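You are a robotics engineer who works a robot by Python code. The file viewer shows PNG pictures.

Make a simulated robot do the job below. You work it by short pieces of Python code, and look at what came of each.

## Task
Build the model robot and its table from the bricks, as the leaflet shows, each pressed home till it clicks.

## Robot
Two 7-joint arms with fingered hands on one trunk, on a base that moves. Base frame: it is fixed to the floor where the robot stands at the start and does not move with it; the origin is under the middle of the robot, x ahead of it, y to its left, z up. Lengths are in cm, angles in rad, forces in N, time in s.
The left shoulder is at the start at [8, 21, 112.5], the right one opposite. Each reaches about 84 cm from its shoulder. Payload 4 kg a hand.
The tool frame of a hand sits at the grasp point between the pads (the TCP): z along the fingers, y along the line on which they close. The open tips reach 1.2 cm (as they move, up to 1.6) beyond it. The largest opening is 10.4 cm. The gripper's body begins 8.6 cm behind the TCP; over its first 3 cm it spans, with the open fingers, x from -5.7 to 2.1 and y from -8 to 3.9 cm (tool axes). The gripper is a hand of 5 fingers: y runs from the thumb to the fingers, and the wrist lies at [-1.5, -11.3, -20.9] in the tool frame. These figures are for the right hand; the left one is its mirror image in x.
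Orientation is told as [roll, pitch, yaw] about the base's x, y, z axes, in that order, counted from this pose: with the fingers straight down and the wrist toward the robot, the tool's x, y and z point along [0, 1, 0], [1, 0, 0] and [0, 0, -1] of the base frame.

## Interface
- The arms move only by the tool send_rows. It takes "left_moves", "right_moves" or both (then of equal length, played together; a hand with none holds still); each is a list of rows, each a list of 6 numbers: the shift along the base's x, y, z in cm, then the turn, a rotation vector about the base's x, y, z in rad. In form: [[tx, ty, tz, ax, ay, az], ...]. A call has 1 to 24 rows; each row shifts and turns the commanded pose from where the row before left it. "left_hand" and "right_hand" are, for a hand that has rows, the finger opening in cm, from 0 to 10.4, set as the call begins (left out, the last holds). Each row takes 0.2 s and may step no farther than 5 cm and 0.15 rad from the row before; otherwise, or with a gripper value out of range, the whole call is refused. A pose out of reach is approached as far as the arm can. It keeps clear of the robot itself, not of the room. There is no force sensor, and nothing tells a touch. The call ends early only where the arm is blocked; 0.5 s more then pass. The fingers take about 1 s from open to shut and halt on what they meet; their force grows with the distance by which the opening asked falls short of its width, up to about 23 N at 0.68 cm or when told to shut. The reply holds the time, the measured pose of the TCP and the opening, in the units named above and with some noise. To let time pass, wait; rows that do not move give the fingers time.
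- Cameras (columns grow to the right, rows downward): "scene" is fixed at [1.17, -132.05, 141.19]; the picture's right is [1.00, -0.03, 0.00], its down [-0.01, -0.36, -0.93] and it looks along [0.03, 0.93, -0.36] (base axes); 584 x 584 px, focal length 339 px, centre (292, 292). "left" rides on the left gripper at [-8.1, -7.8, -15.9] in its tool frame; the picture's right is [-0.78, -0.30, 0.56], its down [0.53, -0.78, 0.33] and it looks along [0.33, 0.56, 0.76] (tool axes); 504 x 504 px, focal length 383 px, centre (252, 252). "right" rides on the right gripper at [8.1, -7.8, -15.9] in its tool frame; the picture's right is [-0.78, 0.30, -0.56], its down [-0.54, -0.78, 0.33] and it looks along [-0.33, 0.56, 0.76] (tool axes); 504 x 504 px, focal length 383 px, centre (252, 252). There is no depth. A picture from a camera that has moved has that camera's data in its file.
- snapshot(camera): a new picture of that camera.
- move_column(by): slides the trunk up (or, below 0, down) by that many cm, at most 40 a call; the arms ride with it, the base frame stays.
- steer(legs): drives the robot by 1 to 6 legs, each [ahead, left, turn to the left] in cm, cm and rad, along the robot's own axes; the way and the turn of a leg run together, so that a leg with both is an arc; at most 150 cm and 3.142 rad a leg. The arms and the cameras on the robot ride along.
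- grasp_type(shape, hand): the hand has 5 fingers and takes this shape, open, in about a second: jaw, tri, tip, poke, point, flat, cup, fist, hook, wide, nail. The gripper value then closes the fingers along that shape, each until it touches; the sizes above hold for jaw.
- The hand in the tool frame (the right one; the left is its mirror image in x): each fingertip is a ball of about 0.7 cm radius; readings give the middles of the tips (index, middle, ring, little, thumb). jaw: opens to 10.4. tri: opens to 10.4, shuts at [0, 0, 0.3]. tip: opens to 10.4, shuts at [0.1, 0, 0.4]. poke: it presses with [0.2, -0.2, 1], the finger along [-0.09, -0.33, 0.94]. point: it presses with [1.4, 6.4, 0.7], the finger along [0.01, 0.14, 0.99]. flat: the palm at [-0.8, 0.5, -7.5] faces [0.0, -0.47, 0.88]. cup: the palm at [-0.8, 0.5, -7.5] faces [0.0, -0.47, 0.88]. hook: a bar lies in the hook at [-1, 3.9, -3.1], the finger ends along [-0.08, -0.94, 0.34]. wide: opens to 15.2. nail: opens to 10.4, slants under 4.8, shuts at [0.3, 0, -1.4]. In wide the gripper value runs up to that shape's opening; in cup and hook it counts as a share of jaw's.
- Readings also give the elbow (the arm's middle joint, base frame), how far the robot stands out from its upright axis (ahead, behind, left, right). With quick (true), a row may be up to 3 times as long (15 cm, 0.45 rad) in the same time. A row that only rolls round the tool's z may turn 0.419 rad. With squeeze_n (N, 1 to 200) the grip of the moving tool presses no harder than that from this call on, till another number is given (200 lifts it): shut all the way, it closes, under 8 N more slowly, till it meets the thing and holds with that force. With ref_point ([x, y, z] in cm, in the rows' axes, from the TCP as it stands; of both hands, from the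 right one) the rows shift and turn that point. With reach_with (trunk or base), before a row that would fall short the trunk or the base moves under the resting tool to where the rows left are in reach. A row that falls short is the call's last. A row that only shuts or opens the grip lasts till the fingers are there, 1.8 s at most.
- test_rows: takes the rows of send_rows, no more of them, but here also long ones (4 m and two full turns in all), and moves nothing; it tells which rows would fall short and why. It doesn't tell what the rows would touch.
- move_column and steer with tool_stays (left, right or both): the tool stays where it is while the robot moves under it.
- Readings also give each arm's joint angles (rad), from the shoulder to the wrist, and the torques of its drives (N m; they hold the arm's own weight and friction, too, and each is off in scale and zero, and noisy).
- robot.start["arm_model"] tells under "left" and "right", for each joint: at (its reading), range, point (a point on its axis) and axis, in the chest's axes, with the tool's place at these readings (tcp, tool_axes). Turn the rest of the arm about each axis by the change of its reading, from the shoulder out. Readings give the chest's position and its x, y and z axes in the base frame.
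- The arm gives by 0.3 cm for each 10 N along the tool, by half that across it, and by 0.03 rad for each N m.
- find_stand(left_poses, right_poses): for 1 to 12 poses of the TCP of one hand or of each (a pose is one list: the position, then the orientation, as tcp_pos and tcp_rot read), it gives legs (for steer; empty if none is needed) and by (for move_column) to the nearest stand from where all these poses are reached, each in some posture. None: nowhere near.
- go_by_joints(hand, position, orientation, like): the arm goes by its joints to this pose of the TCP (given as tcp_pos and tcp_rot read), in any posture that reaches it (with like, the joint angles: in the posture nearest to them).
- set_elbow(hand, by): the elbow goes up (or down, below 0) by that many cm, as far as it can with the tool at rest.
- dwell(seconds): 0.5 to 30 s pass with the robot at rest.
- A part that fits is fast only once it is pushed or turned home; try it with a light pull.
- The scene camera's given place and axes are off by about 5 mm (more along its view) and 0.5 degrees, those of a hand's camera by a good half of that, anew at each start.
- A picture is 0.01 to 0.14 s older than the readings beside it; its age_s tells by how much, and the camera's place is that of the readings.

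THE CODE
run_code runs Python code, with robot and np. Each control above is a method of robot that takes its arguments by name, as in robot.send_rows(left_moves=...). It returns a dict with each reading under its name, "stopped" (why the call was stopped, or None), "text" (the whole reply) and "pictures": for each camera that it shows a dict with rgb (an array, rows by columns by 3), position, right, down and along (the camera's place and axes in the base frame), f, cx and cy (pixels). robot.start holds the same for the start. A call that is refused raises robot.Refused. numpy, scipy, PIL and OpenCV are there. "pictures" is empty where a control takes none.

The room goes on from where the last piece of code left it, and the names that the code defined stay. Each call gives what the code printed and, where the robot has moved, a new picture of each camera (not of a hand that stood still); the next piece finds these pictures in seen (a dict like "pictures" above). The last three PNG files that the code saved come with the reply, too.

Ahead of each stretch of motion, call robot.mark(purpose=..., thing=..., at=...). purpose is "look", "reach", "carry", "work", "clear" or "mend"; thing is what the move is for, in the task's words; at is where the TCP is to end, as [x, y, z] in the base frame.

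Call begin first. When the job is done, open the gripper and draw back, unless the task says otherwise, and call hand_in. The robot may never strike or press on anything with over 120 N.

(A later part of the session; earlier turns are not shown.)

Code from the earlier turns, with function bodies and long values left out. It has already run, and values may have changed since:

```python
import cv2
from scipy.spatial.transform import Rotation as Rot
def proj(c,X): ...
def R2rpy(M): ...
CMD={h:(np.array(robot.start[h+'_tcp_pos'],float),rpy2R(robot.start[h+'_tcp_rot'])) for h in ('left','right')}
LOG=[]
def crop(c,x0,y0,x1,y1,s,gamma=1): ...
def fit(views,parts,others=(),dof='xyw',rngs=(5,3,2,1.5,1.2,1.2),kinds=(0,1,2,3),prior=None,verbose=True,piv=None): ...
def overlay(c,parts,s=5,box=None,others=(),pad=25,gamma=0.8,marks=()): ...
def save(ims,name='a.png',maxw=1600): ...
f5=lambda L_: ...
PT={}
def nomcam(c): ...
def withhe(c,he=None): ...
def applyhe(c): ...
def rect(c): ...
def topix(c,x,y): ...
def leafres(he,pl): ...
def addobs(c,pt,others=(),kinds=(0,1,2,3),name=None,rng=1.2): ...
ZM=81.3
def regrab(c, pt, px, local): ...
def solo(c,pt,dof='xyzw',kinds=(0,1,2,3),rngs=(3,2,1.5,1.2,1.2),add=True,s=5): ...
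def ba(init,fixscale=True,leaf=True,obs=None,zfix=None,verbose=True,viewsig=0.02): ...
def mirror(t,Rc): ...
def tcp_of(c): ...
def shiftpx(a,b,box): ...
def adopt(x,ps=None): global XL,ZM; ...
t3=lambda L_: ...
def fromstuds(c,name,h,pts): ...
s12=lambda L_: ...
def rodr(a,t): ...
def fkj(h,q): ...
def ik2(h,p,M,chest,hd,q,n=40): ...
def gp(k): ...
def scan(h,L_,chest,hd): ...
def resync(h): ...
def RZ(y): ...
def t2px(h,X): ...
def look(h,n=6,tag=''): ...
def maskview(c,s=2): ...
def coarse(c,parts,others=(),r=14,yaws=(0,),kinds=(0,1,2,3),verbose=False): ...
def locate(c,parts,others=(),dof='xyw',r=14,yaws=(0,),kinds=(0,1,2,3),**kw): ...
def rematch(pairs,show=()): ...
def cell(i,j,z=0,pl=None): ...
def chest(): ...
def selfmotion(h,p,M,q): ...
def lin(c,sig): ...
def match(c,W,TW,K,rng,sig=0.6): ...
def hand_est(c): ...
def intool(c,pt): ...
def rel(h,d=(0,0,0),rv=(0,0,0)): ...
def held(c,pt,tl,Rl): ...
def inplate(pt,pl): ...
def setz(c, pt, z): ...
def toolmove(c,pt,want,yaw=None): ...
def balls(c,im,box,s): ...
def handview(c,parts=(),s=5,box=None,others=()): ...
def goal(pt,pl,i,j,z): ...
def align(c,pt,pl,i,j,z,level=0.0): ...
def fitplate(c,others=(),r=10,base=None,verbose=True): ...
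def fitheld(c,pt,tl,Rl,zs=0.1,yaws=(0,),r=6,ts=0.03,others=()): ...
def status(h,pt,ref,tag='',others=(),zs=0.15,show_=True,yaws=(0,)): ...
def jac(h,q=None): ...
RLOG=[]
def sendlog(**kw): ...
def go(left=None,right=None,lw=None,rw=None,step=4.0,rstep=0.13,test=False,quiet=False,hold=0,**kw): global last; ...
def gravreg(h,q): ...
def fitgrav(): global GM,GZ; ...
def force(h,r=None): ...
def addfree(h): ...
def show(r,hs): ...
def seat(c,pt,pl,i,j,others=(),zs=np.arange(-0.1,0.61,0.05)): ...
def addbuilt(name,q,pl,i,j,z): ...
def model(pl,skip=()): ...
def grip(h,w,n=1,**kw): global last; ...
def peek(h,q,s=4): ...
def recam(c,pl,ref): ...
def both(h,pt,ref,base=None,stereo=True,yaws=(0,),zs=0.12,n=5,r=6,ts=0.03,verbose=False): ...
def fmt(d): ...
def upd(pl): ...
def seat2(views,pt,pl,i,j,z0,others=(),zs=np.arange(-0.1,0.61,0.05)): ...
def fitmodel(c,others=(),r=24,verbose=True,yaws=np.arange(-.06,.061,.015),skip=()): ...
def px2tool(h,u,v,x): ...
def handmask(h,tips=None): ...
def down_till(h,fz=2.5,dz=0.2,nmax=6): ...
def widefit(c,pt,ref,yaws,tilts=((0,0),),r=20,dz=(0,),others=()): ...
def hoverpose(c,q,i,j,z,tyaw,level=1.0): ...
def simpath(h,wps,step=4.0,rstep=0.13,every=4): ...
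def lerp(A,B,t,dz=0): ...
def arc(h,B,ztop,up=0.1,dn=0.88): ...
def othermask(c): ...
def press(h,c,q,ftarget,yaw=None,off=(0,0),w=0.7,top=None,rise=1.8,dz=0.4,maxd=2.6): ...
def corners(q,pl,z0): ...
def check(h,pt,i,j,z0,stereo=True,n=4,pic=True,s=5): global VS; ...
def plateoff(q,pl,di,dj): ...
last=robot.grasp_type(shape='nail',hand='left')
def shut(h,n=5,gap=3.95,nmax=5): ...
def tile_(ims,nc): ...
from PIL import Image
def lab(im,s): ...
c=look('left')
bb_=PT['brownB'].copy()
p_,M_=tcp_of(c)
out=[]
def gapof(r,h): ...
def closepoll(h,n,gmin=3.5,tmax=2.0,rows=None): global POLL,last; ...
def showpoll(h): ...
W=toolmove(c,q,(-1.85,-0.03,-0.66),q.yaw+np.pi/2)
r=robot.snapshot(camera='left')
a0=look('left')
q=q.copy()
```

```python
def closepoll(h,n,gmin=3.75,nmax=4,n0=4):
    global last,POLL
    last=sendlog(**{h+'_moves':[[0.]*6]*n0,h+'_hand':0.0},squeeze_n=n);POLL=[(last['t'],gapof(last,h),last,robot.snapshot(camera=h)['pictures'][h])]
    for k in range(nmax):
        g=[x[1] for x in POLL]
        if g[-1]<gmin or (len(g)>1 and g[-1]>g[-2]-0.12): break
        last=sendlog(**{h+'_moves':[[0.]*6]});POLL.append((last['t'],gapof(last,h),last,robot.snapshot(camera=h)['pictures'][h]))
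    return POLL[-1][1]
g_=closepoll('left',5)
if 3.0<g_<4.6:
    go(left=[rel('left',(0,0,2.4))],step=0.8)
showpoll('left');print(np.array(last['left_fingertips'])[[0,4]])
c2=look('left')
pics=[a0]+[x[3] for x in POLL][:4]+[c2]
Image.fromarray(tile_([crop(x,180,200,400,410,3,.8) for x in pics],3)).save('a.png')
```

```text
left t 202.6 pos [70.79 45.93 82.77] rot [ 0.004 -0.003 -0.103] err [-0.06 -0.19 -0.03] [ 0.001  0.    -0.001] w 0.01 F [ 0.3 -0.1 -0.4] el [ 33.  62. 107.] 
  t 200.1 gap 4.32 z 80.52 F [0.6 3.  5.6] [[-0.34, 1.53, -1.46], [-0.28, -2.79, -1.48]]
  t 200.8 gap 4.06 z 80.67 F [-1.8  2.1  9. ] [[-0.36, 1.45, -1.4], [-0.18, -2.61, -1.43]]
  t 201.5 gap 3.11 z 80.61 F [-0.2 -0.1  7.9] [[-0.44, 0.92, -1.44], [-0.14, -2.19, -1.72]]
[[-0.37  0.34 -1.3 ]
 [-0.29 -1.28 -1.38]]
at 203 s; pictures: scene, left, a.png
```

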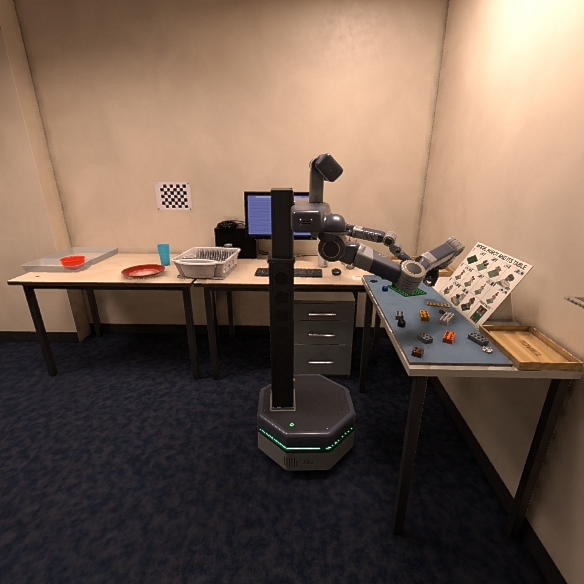

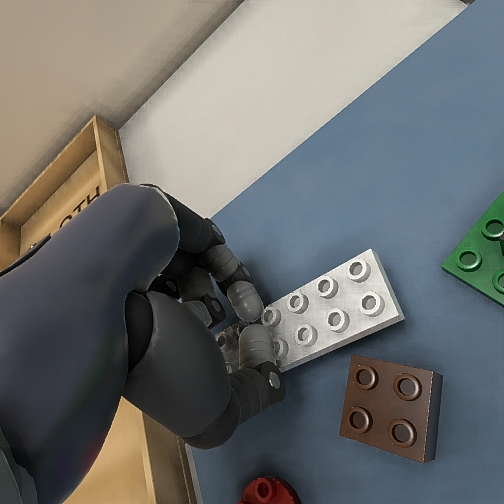

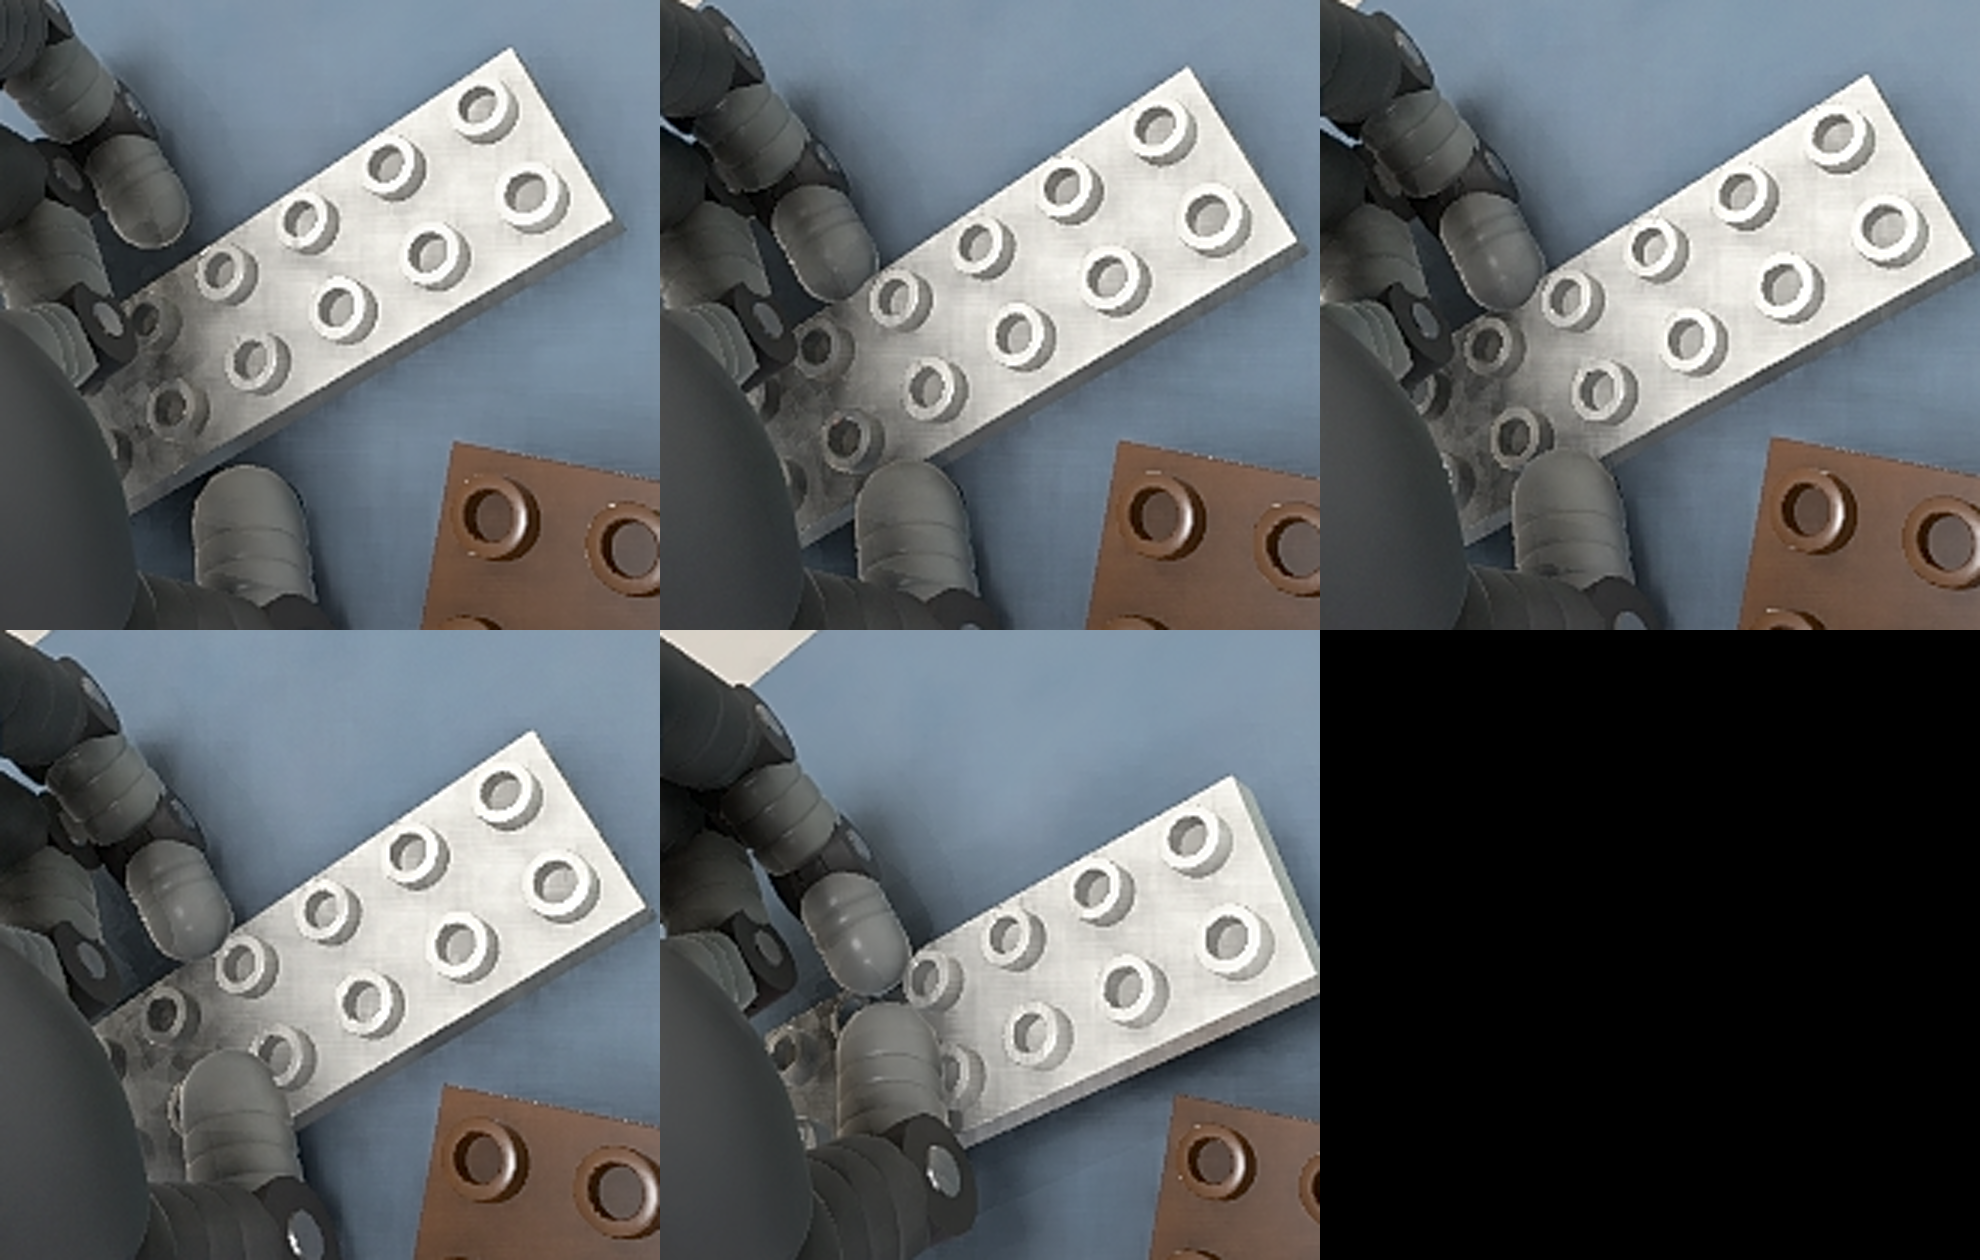

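```python
tA,RA=intool(a0,q)
q2=widefit(c2,PT['wplB'],(np.array([-1.95,-1.0,0.2]),RA),yaws=(-0.2,-0.1,0,0.1,0.2),tilts=((0,0),(0.2,0),(-0.2,0),(0,0.1),(0,-0.1)),dz=(-0.4,0,0.5,1.2))
for x in POLL:
    cc=look('left') if False else None
save([overlay(c2,[q2],5,gamma=.8)],'a.png',2000)
```

```text
score 0.56 in tool [-1.873 -1.23   0.084] yaw -1.777 tilt [0.085 0.087] z 82.72
  score 0.56 in tool [-1.873 -1.23   0.083] yaw -1.776 tilt [0.085 0.086] z 82.72
  score 0.55 in tool [-1.872 -1.23   0.083] yaw -1.776 tilt [0.085 0.085] z 82.72
at 203 s; pictures: a.png
```

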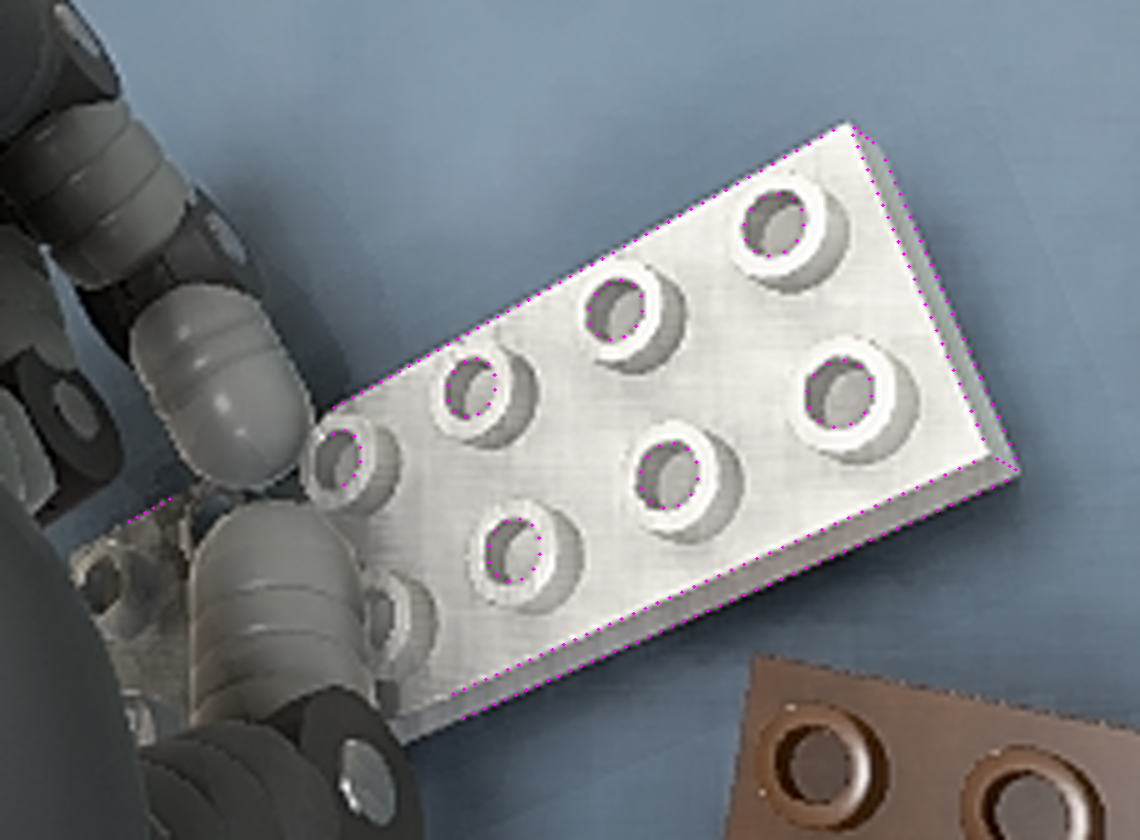

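```python
robot.mark(purpose='carry',thing='second white 2x6 plate',at=[63.5,32.5,84.0])
refB=intool(c2,q2)
go(left=[rel('left',(0,-0.3,1.9))],step=0.4);print(np.array(last['left_fingertips'])[[0,4]])
c3=look('left');q3=widefit(c3,PT['wplB'],refB,yaws=(-0.1,0,0.1),dz=(0,1.5,3.2))
Image.fromarray(tile_([crop(x,180,200,420,420,3,.8) for x in (c2,c3)],2)).save('a.png')
```

```text
left t 204.1 pos [70.93 45.85 84.55] rot [ 0.003 -0.007 -0.102] err [ 0.08  0.03 -0.15] [-0.    -0.004  0.   ] w 0.01 F [ 0.4 -0.2  0.1] el [ 33.  62. 109.] 
[[-0.41  0.32 -1.29]
 [-0.4  -0.81 -1.55]]
  score 0.51 in tool [-1.818 -1.416  3.558] yaw -1.802 tilt [0.001 0.003] z 81.1
  score 0.37 in tool [-2.288 -2.147  1.668] yaw -1.802 tilt [ 0.231 -0.049] z 82.98
  score 0.31 in tool [-2.097 -2.252  0.231] yaw -1.794 tilt [ 0.085 -0.049] z 84.42
at 204 s; pictures: scene, left, a.png
```

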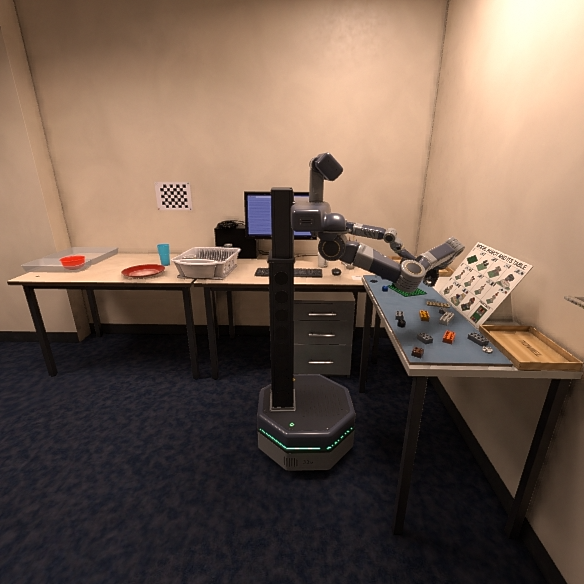

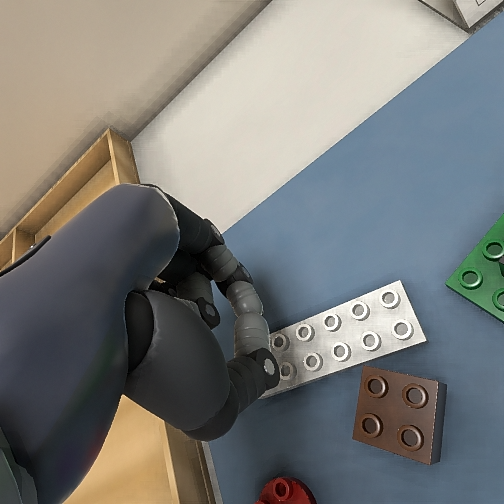

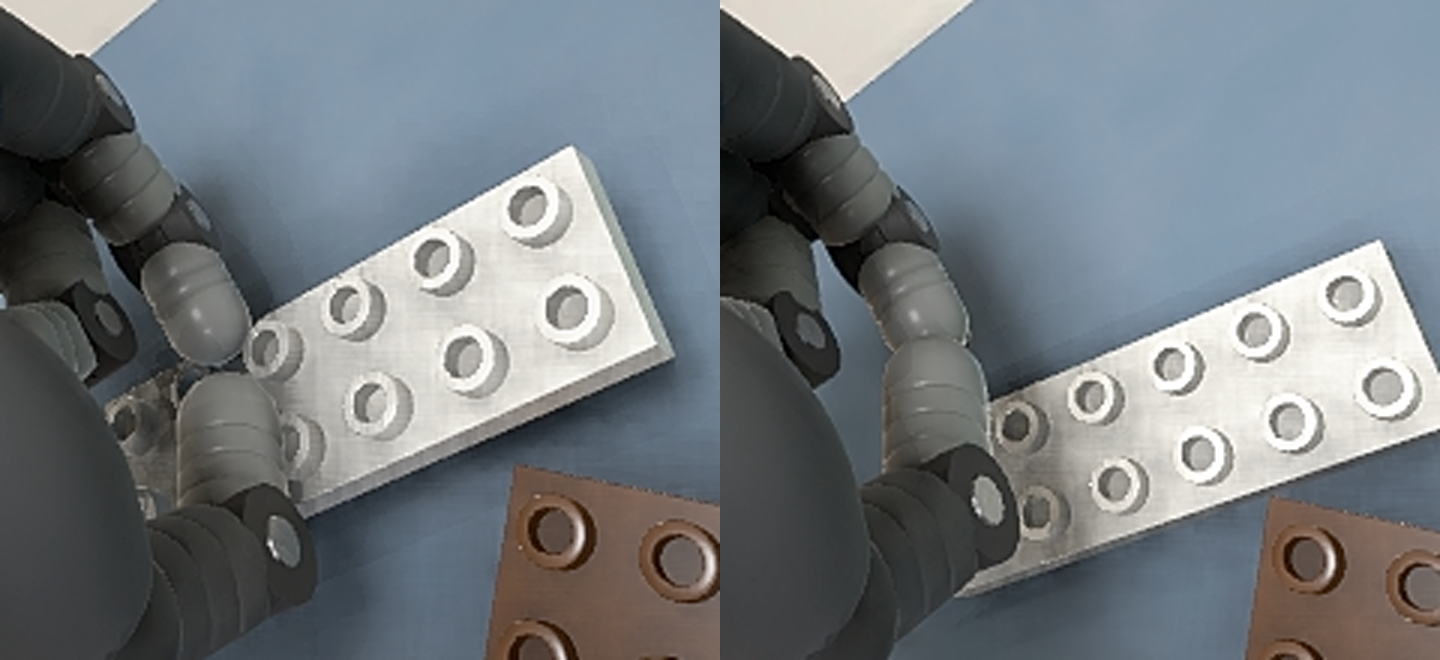

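```python
q=q3.copy(np.r_[q3.p[:2],ZM],Rot.from_euler('z',q3.yaw).as_matrix());coarse(c3,q,(),6,(0,));fit(c3,q,(),dof='xyw',rngs=(2,1.5,1.2,1.2));PT['wplB']=q.copy()
def projview(c,tg,N,objs,box=(180,230,480,504),s=2):
    p_,M_=tcp_of(c);im=cv2.resize(c['rgb'].copy(),None,fx=s,fy=s)
    for o in objs:
        o2=o.copy(p_+M_@N.T@(o.p-tg),M_@N.T@o.R);cs=np.array([[sx*o.nx*.8,sy*o.ny*.8,z] for z in (0,o.h) for sx,sy in ((-1,-1),(1,-1),(1,1),(-1,1))]);U=proj(c,o2.p+cs@o2.R.T)*s
        for a_,b_ in [(0,1),(1,2),(2,3),(3,0),(4,5),(5,6),(6,7),(7,4),(0,4),(1,5),(2,6),(3,7)]: cv2.line(im,tuple(int(v) for v in U[a_]),tuple(int(v) for v in U[b_]),(255,255,0),1)
    return im[box[1]*s:box[3]*s,box[0]*s:box[2]*s]
def tiltx(N,a): return N@Rot.from_rotvec([a,0,0]).as_matrix()
N=tiltx(RZ(q.yaw+np.pi/2),-0.05);print('thumb, index heights',(N@np.array([0,-2,-0.7]))[2],(N@np.array([0,2,-0.7]))[2])
out=[]
for offx in (-0.75,-1.35,-2.35):
    tg=q.p-N@np.array([offx,-0.03,-0.7]);out.append(projview(a0,tg,N,[bb_,PT['red'],q]))
Image.fromarray(tile_(out,3)).save('a.png')
L_=[np.array(r['left_fingertips'])[[0,4]] for r,kw in RLOG if r['left_shape']=='nail'];
for x in L_: print(x.tolist())
```

```text
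fit wplB     p [69.144 44.109 81.301] yaw -1.800 tilt [0. 0.] moved [0.017 0.01  0.002] rms 0.31 q 0.37 n 329
thumb, index heights 0.5991668437351197 0.7990835208178331
[[-0.15, 2.77, -1.41], [-0.07, -2.85, -1.47]]
[[-0.15, 2.77, -1.41], [-0.07, -2.85, -1.47]]
[[-0.15, 2.77, -1.41], [-0.07, -2.85, -1.47]]
[[-0.15, 2.77, -1.41], [-0.07, -2.85, -1.47]]
[[-0.24, 2.22, -1.41], [-0.14, -2.41, -1.54]]
[[-0.43, 0.49, -1.43], [-0.07, -2.78, -1.54]]
[[-0.13, 2.81, -1.4], [-0.05, -2.91, -1.52]]
[[-0.13, 2.81, -1.4], [-0.05, -2.91, -1.52]]
[[-0.28, 1.78, -1.37], [-0.19, -2.12, -1.5]]
[[-0.43, 0.92, -1.47], [-0.32, -1.31, -1.64]]
[[-0.43, 0.33, -1.39], [-0.32, -0.75, -1.58]]
[[-0.11, 2.82, -1.36], [-0.15, -2.86, -1.49]]
[[-0.11, 2.82, -1.36], [-0.15, -2.86, -1.49]]
[[-0.11, 2.82, -1.36], [-0.15, -2.86, -1.49]]
[[-0.34, 1.53, -1.46], [-0.28, -2.79, -1.48]]
[[-0.36, 1.45, -1.4], [-0.18, -2.61, -1.43]]
[[-0.44, 0.92, -1.44], [-0.14, -2.19, -1.72]]
[[-0.37, 0.34, -1.3], [-0.29, -1.28, -1.38]]
[[-0.41, 0.32, -1.29], [-0.4, -0.81, -1.55]]
at 204 s; pictures: a.png
```

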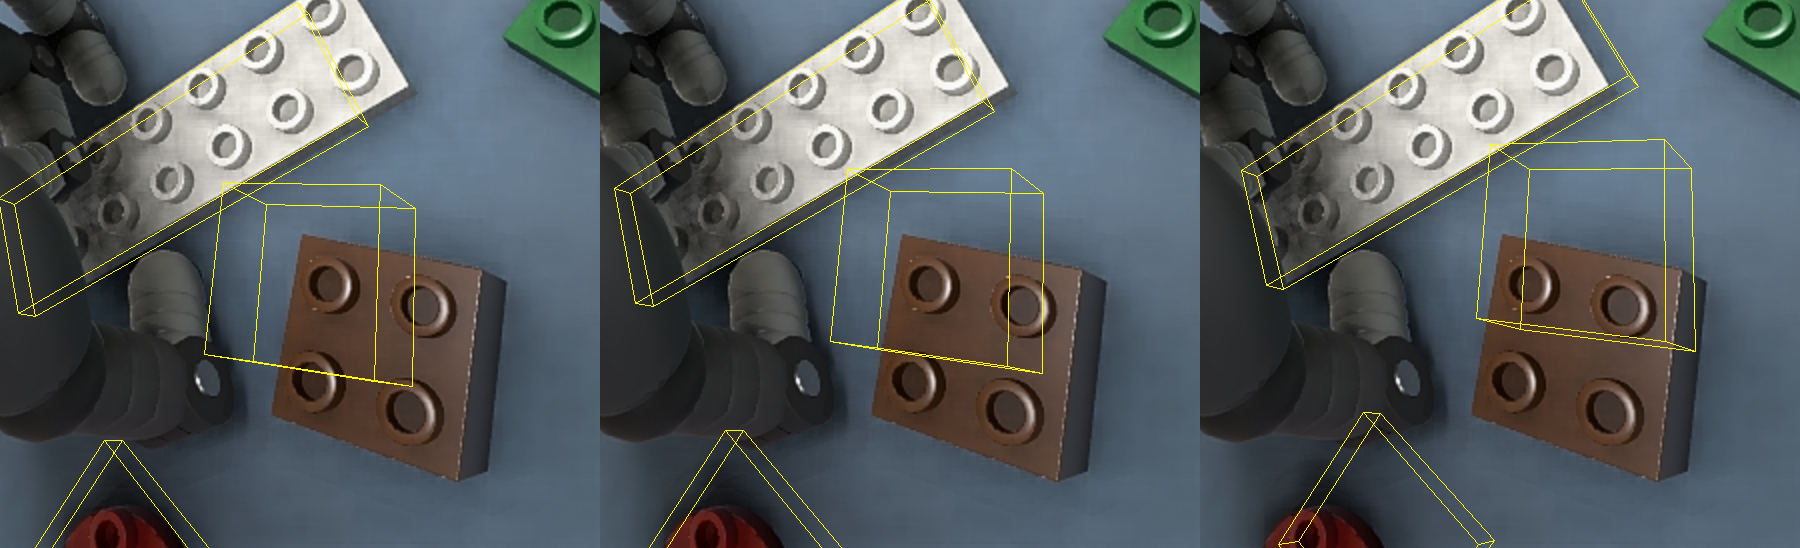

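```python
def toolmoveN(c,pt,want,N):
    h=c['h'];p,M=tcp_of(c);return (CMD[h][0]+(pt.p-N@np.array(want,float))-p,N@M.T@CMD[h][1])
W=toolmoveN(c3,q,(-1.38,-0.03,-0.66),N)
robot.mark(purpose='mend',thing='second white 2x6 plate',at=[float(v) for v in W[0]])
go(left=[(W[0]+[0,0,2.6],W[1]),(W[0]+[0,0,1.4],W[1]),(W[0]+[0,0,0.5],W[1]),W],lw=3.9,step=0.8)
a0=look('left');q=q.copy();fit(a0,q,(),dof='xyw',rngs=(2,1.5,1.2,1.2));print(intool(a0,q)[0],np.array(last['left_fingertips'])[[0,4]])
qz=q.copy();fit(a0,qz,(),dof='xyzw',rngs=(1.5,1.2,1.2));print(intool(a0,qz)[0])
save([crop(a0,180,200,420,440,4,.8)],'a.png')
```

```text
left t 206.2 pos [69.43 45.37 80.69] rot [ 0.001 -0.05  -0.228] err [-0.17 -0.12  0.02] [ 0.001 -0.002  0.002] w 3.86 F [-0.  -0.1  1.4] el [ 31.  63. 106.] 
fit wplB     p [69.14  44.022 81.301] yaw -1.801 tilt [0. 0.] moved [-0.004 -0.087 -0.001] rms 0.34 q 0.32 n 322
[-1.446  0.022 -0.744] [[-0.11  2.7  -1.34]
 [-0.11 -2.81 -1.56]]
fit wplB     p [69.319 44.032 80.958] yaw -1.801 tilt [0. 0.] moved [ 0.179  0.01  -0.343 -0.   ] rms 0.21 q 0.51 n 329
[-1.396  0.177 -0.393]
at 206 s; pictures: scene, left, a.png
```

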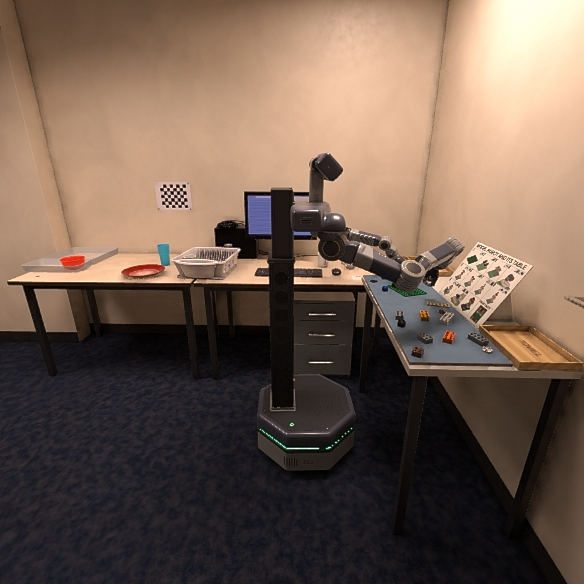

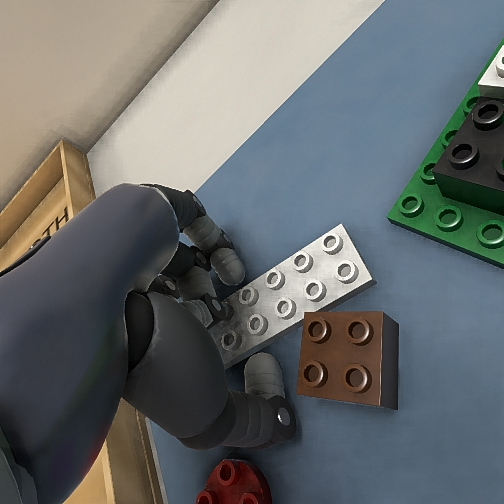

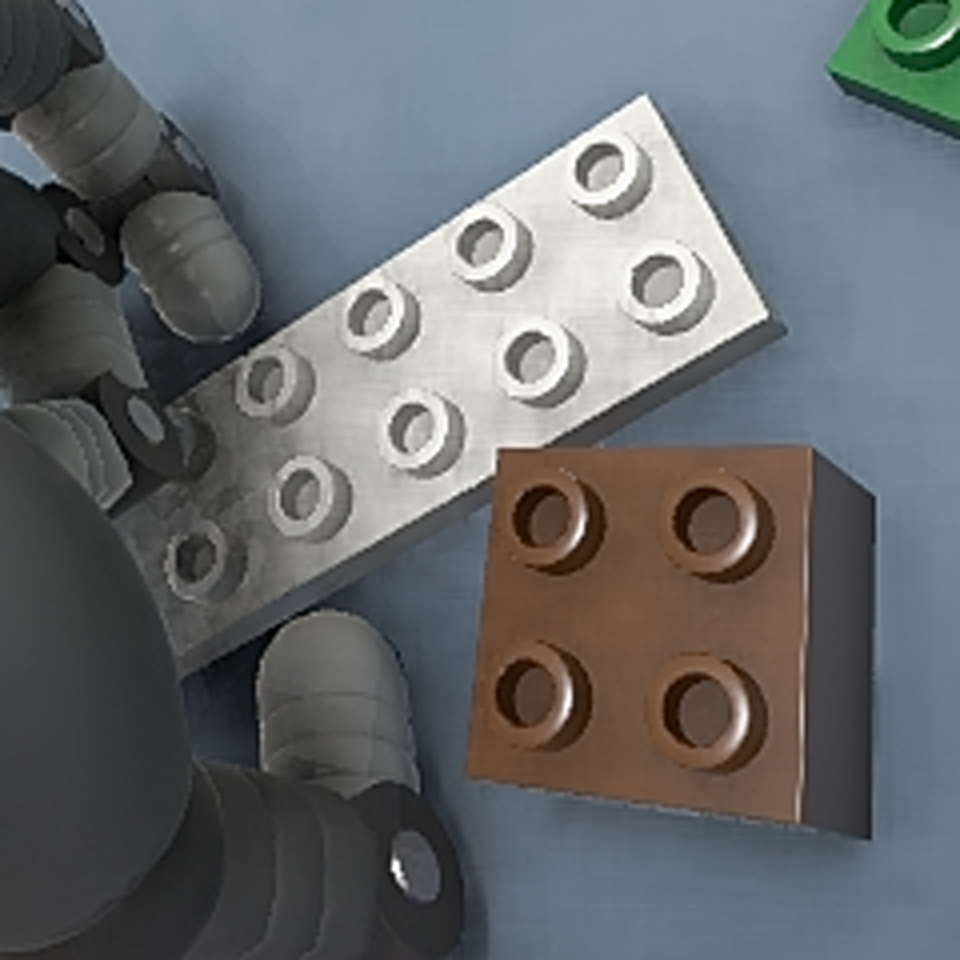

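```python
def freez(c,o,others=(),kinds=(0,1,2,3),r=8):
    o=o.copy();coarse(c,o,others,r,(-.03,0,.03));fit(c,o,others,dof='xyzw',kinds=kinds,rngs=(2.4,2,1.5,1.2,1.2),verbose=False);return o
for nm,cc,o in [('a0 plate',a0,q),('a0 brown',a0,bb_),('c3 plate',c3,q),('c3 brown',c3,bb_),('c2 brown',c2,bb_)]:
    print(nm,[ (kk,freez(cc,o,[x for x in (bb_,) if x is not o],kk).p.round(2).tolist()) for kk in ((0,1,2,3),(0,3),(0,),(3,))])
save([overlay(a0,[qz],6,gamma=.8)],'a.png',2000)
```

```text
a0 plate [((0, 1, 2, 3), [69.32, 44.03, 80.96]), ((0, 3), [69.31, 44.03, 80.96]), ((0,), [69.31, 44.03, 80.97]), ((3,), [69.21, 44.0, 81.08])]
a0 brown [((0, 1, 2, 3), [64.7, 42.46, 81.0]), ((0, 3), [64.7, 42.46, 81.01]), ((0,), [64.7, 42.45, 81.0]), ((3,), [64.58, 42.38, 81.29])]
c3 plate [((0, 1, 2, 3), [69.21, 44.12, 81.09]), ((0, 3), [69.2, 44.12, 81.1]), ((0,), [69.21, 44.13, 81.09]), ((3,), [69.08, 44.05, 81.42])]
c3 brown [((0, 1, 2, 3), [64.6, 42.56, 81.08]), ((0, 3), [64.59, 42.57, 81.06]), ((0,), [64.59, 42.57, 81.06]), ((3,), [64.49, 42.37, 81.71])]
c2 brown [((0, 1, 2, 3), [64.58, 42.56, 81.1]), ((0, 3), [64.58, 42.56, 81.08]), ((0,), [64.58, 42.56, 81.08]), ((3,), [64.47, 42.37, 81.72])]
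at 206 s; pictures: a.png
```

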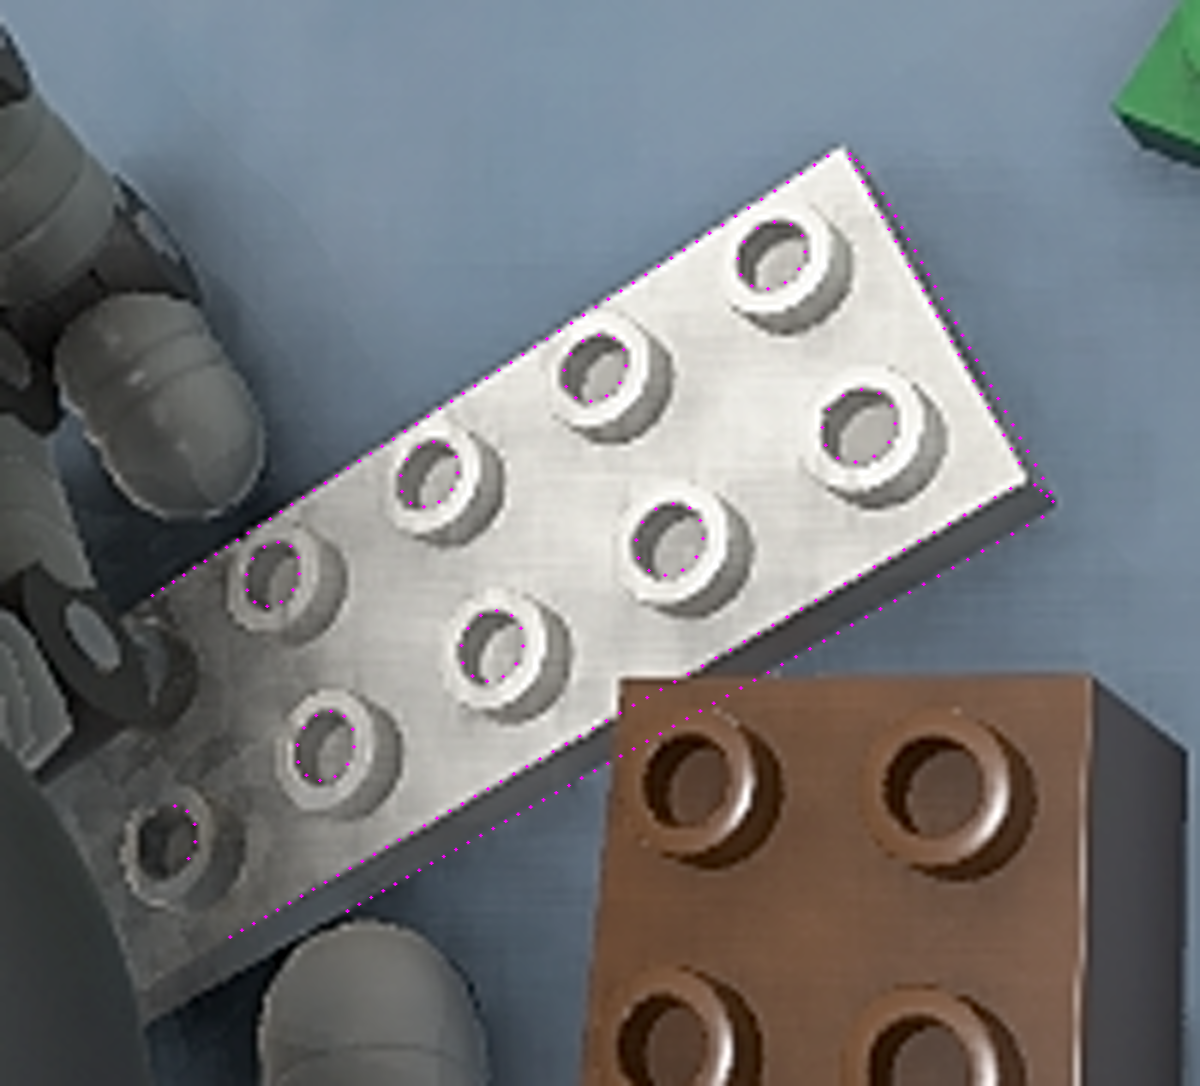

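```python
def wallprof(c,o,hs=np.arange(-0.2,2.4,0.02),span=(-0.9,0.9)):
    """brightness down the most visible wall, from the top edge"""
    best=None
    for ax_,sg in ((0,1),(0,-1),(1,1),(1,-1)):
        n=o.R[:,ax_]*sg;e=[o.nx,o.ny][ax_]*.8-.02;ctr=o.p+n*e;v=np.array(c['position'])-ctr;f=n@v/np.linalg.norm(v)
        if best is None or f>best[0]: best=(f,n,e,o.R[:,1-ax_],[o.nx,o.ny][1-ax_]*.8)
    f,n,e,t,hl=best;g=c['rgb'].astype(np.float32);pr=[]
    ss=np.linspace(span[0]*hl,span[1]*hl,80)
    ok=np.ones(len(ss),bool)
    for hh in (0,o.h+.2):
        U=proj(c,o.p+n*e+o.R[:,2]*(o.h-hh)+ss[:,None]*t);ok&=c['mask'][np.clip(U[:,1].astype(int),0,503),np.clip(U[:,0].astype(int),0,503)]==0
    for hh in hs:
        U=proj(c,o.p+n*e+o.R[:,2]*(o.h-hh)+ss[ok][:,None]*t).astype(np.float32)-0.5
        pr.append(np.median(cv2.remap(g,U[None,:,0],U[None,:,1],cv2.INTER_CUBIC)[0],0))
    return hs,np.array(pr),f,ok.sum()
def edges(c,o,nm):
    o=o.copy();fit(c,o,(),dof='xyzuvw',prior={'z':.5,'u':.1,'v':.1},kinds=(0,3),rngs=(1.5,1.2,1.2),verbose=False)
    hs,pr,f,n=wallprof(c,o,np.arange(-0.3,o.h+0.5,0.02));d=np.linalg.norm(np.gradient(pr,axis=0),axis=1)
    top=hs[hs<0.2][np.argmax(d[hs<0.2])];m=hs>o.h-0.35;bot=hs[m][np.argmax(d[m])]
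    print(nm,'z %.2f'%o.p[2],'facing %.2f'%f,n,'top edge %.2f bottom edge %.2f  height %.2f'%(top,bot,bot-top))
edges(a0,qz,'plate on mat a0');edges(c3,freez(c3,q),'plate on mat c3');edges(c2,q2,'plate in air c2')
edges(LOG[95],freez(LOG[95],PT['wplB'].copy(np.array([72.88,46.83,81.3]),Rot.from_euler('z',-1.401).as_matrix())),'plate on mat 95')
edges(a0,freez(a0,bb_),'brown a0');edges(c3,freez(c3,bb_),'brown c3')
for n in (36,39,44,47):
    cc=LOG[n];p_,M_=tcp_of(cc);qq=PT['blackB'].copy(np.array([57.7,-34.8,81.3]),Rot.from_euler('z',R2rpy(M_)[2]+np.pi/2).as_matrix());coarse(cc,qq,(),24,np.arange(-.15,.151,.03));fit(cc,qq,(),dof='xyzw',rngs=(3,2.4,2,1.5),verbose=False);edges(cc,qq,'black %d'%n)
```

```text
plate on mat a0 z 80.96 facing 0.39 54 top edge 0.00 bottom edge 0.60  height 0.60
plate on mat c3 z 81.17 facing 0.20 60 top edge 0.00 bottom edge 0.30  height 0.30
plate in air c2 z 82.79 facing 0.30 45 top edge 0.00 bottom edge 0.62  height 0.62
plate on mat 95 z 81.19 facing 0.34 46 top edge 0.02 bottom edge 0.74  height 0.72
brown a0 z 81.08 facing 0.29 80 top edge 0.02 bottom edge 1.82  height 1.80
brown c3 z 81.08 facing 0.17 80 top edge -0.02 bottom edge 2.00  height 2.02
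black 36 z 81.23 facing 0.30 38 top edge -0.18 bottom edge 1.86  height 2.04
black 39 z 81.32 facing 0.26 28 top edge 0.00 bottom edge 1.76  height 1.76
black 44 z 81.16 facing 0.28 80 top edge -0.30 bottom edge 1.62  height 1.92
black 47 z 81.41 facing 0.27 80 top edge -0.02 bottom edge 1.76  height 1.78
at 206 s; pictures: none, as the robot has not moved
```

```python
g_=closepoll('left',2,gmin=4.25,nmax=4,n0=2)
if 3.0<g_<4.7:
    go(left=[rel('left',(0,0,1.6))],step=0.8,hold=3)
showpoll('left');print(np.array(last['left_fingertips'])[[0,4]])
c2=look('left')
pics=[a0]+[x[3] for x in POLL][:4]+[c2]
Image.fromarray(tile_([crop(x,180,200,400,410,3,.8) for x in pics],3)).save('a.png')
tA,RA=intool(a0,qz)
q2=widefit(c2,PT['wplB'],(np.array([-1.4,0,0.0]),RA),yaws=(-0.2,-0.1,0,0.1,0.2),tilts=((0,0),(0.15,0),(-0.15,0),(0,0.1),(0,-0.1)),dz=(-0.4,0.2,1.0))
```

```text
left t 209.0 pos [69.52 45.43 82.2 ] rot [ 0.003 -0.05  -0.227] err [-0.08 -0.06 -0.07] [ 0.003 -0.003  0.003] w 0.87 F [-0.2  0.3  0.7] el [ 31.  63. 107.] 
  t 207.5 gap 4.04 z 80.73 F [-1.2  0.7  4.6] [[-0.2, 1.88, -1.43], [-0.12, -2.16, -1.47]]
[[-0.38  0.76 -1.21]
 [-0.28 -1.87 -1.4 ]]
  score 0.50 in tool [-1.633 -0.044  0.497] yaw -1.863 tilt [-0.105 -0.08 ] z 81.66
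  score 0.50 in tool [-1.654 -0.152  0.279] yaw -1.862 tilt [-0.076 -0.094] z 81.88
  score 0.50 in tool [-1.655 -0.157  0.271] yaw -1.861 tilt [-0.075 -0.095] z 81.88
at 209 s; pictures: scene, left, a.png
```

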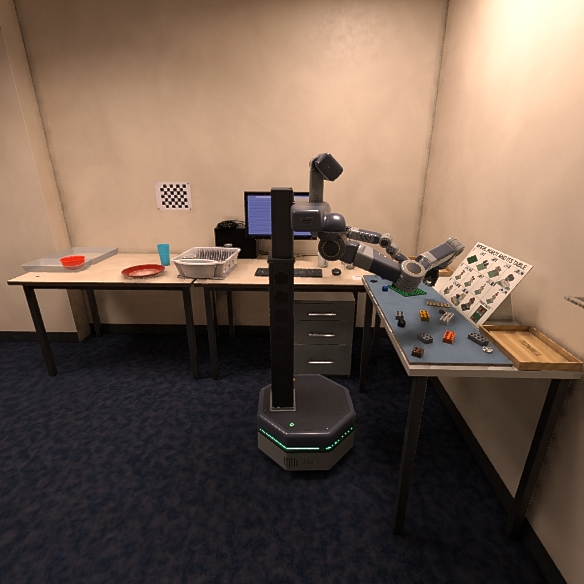

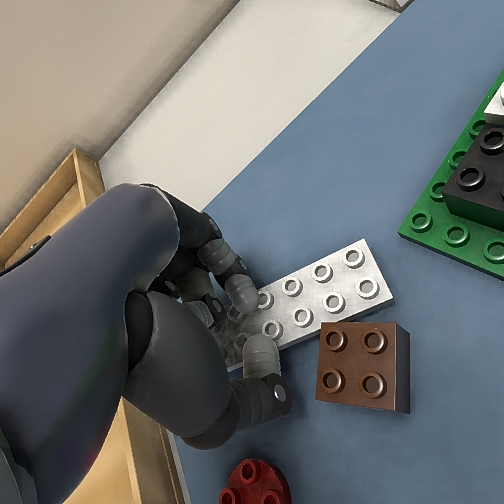

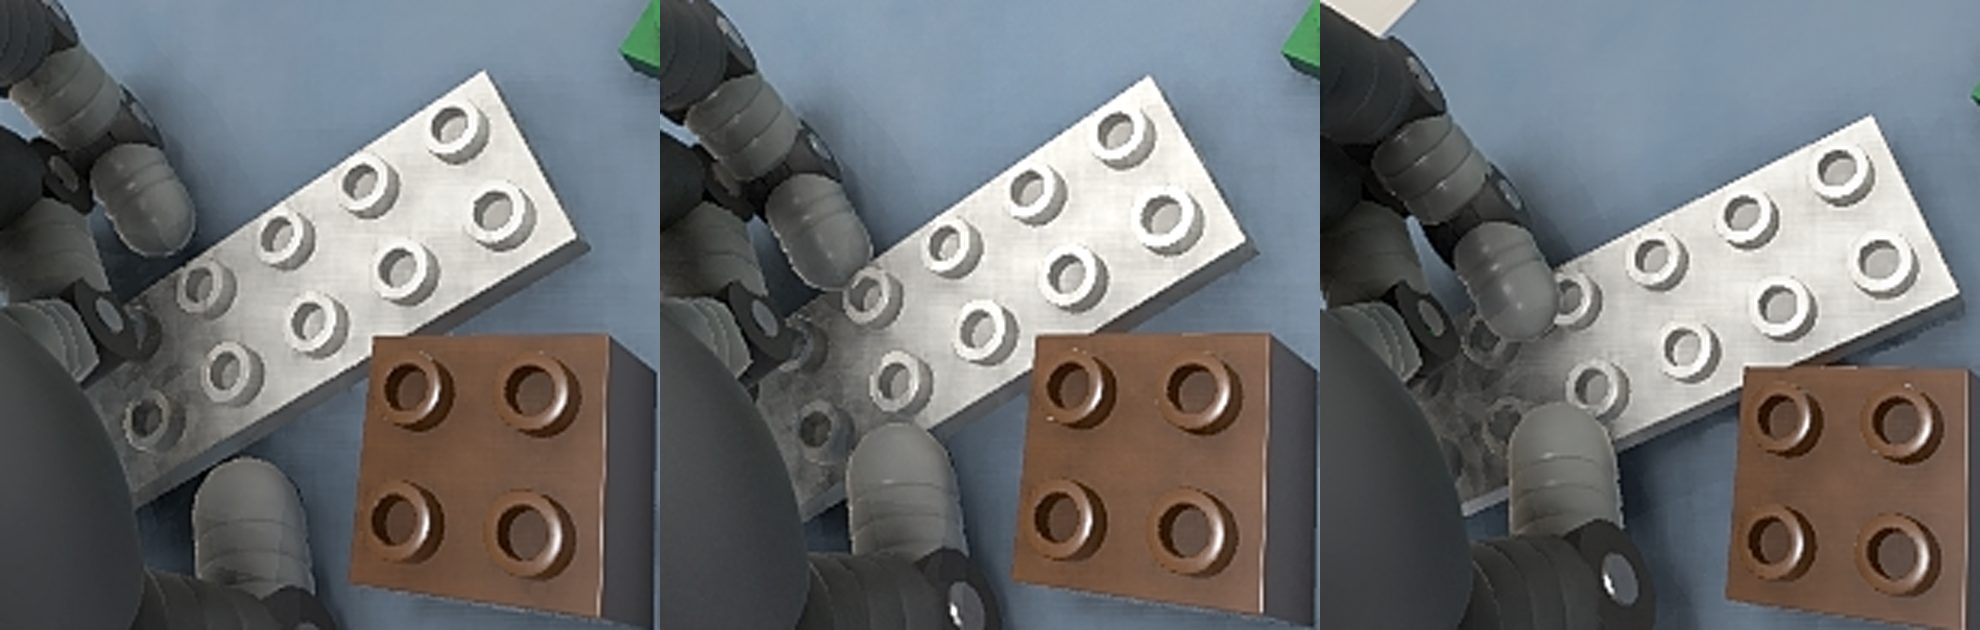

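```python
robot.mark(purpose='carry',thing='second white 2x6 plate',at=[63.5,32.5,84.0])
go(left=[rel('left',(0,0,1.6))],step=0.4,lw=1.0,hold=2);print(np.array(last['left_fingertips'])[[0,4]])
c3=look('left');refB=intool(c2,q2)
q3=widefit(c3,PT['wplB'],refB,yaws=(-0.2,-0.1,0,0.1,0.2),tilts=((0,0),(0.15,0),(-0.15,0),(0,0.15),(0,-0.15)),dz=(-0.3,0.3,2.2))
Image.fromarray(tile_([crop(x,180,200,420,420,4,.8) for x in (c2,c3)],2)).save('a.png')
```

```text
left t 210.4 pos [69.33 45.45 83.94] rot [ 0.003 -0.05  -0.227] err [-0.27 -0.04  0.07] [ 0.003 -0.003  0.003] w 1.2 F [-0.4  0.2  0.9] el [ 31.  63. 108.] 
[[-0.21  1.45 -1.3 ]
 [-0.15 -1.31 -1.46]]
  score 0.57 in tool [-1.631  0.604  0.404] yaw -1.795 tilt [-0.101 -0.084] z 83.62
  score 0.57 in tool [-1.631  0.605  0.407] yaw -1.795 tilt [-0.101 -0.083] z 83.62
  score 0.57 in tool [-1.629  0.611  0.415] yaw -1.795 tilt [-0.103 -0.084] z 83.61
at 210 s; pictures: scene, left, a.png
```

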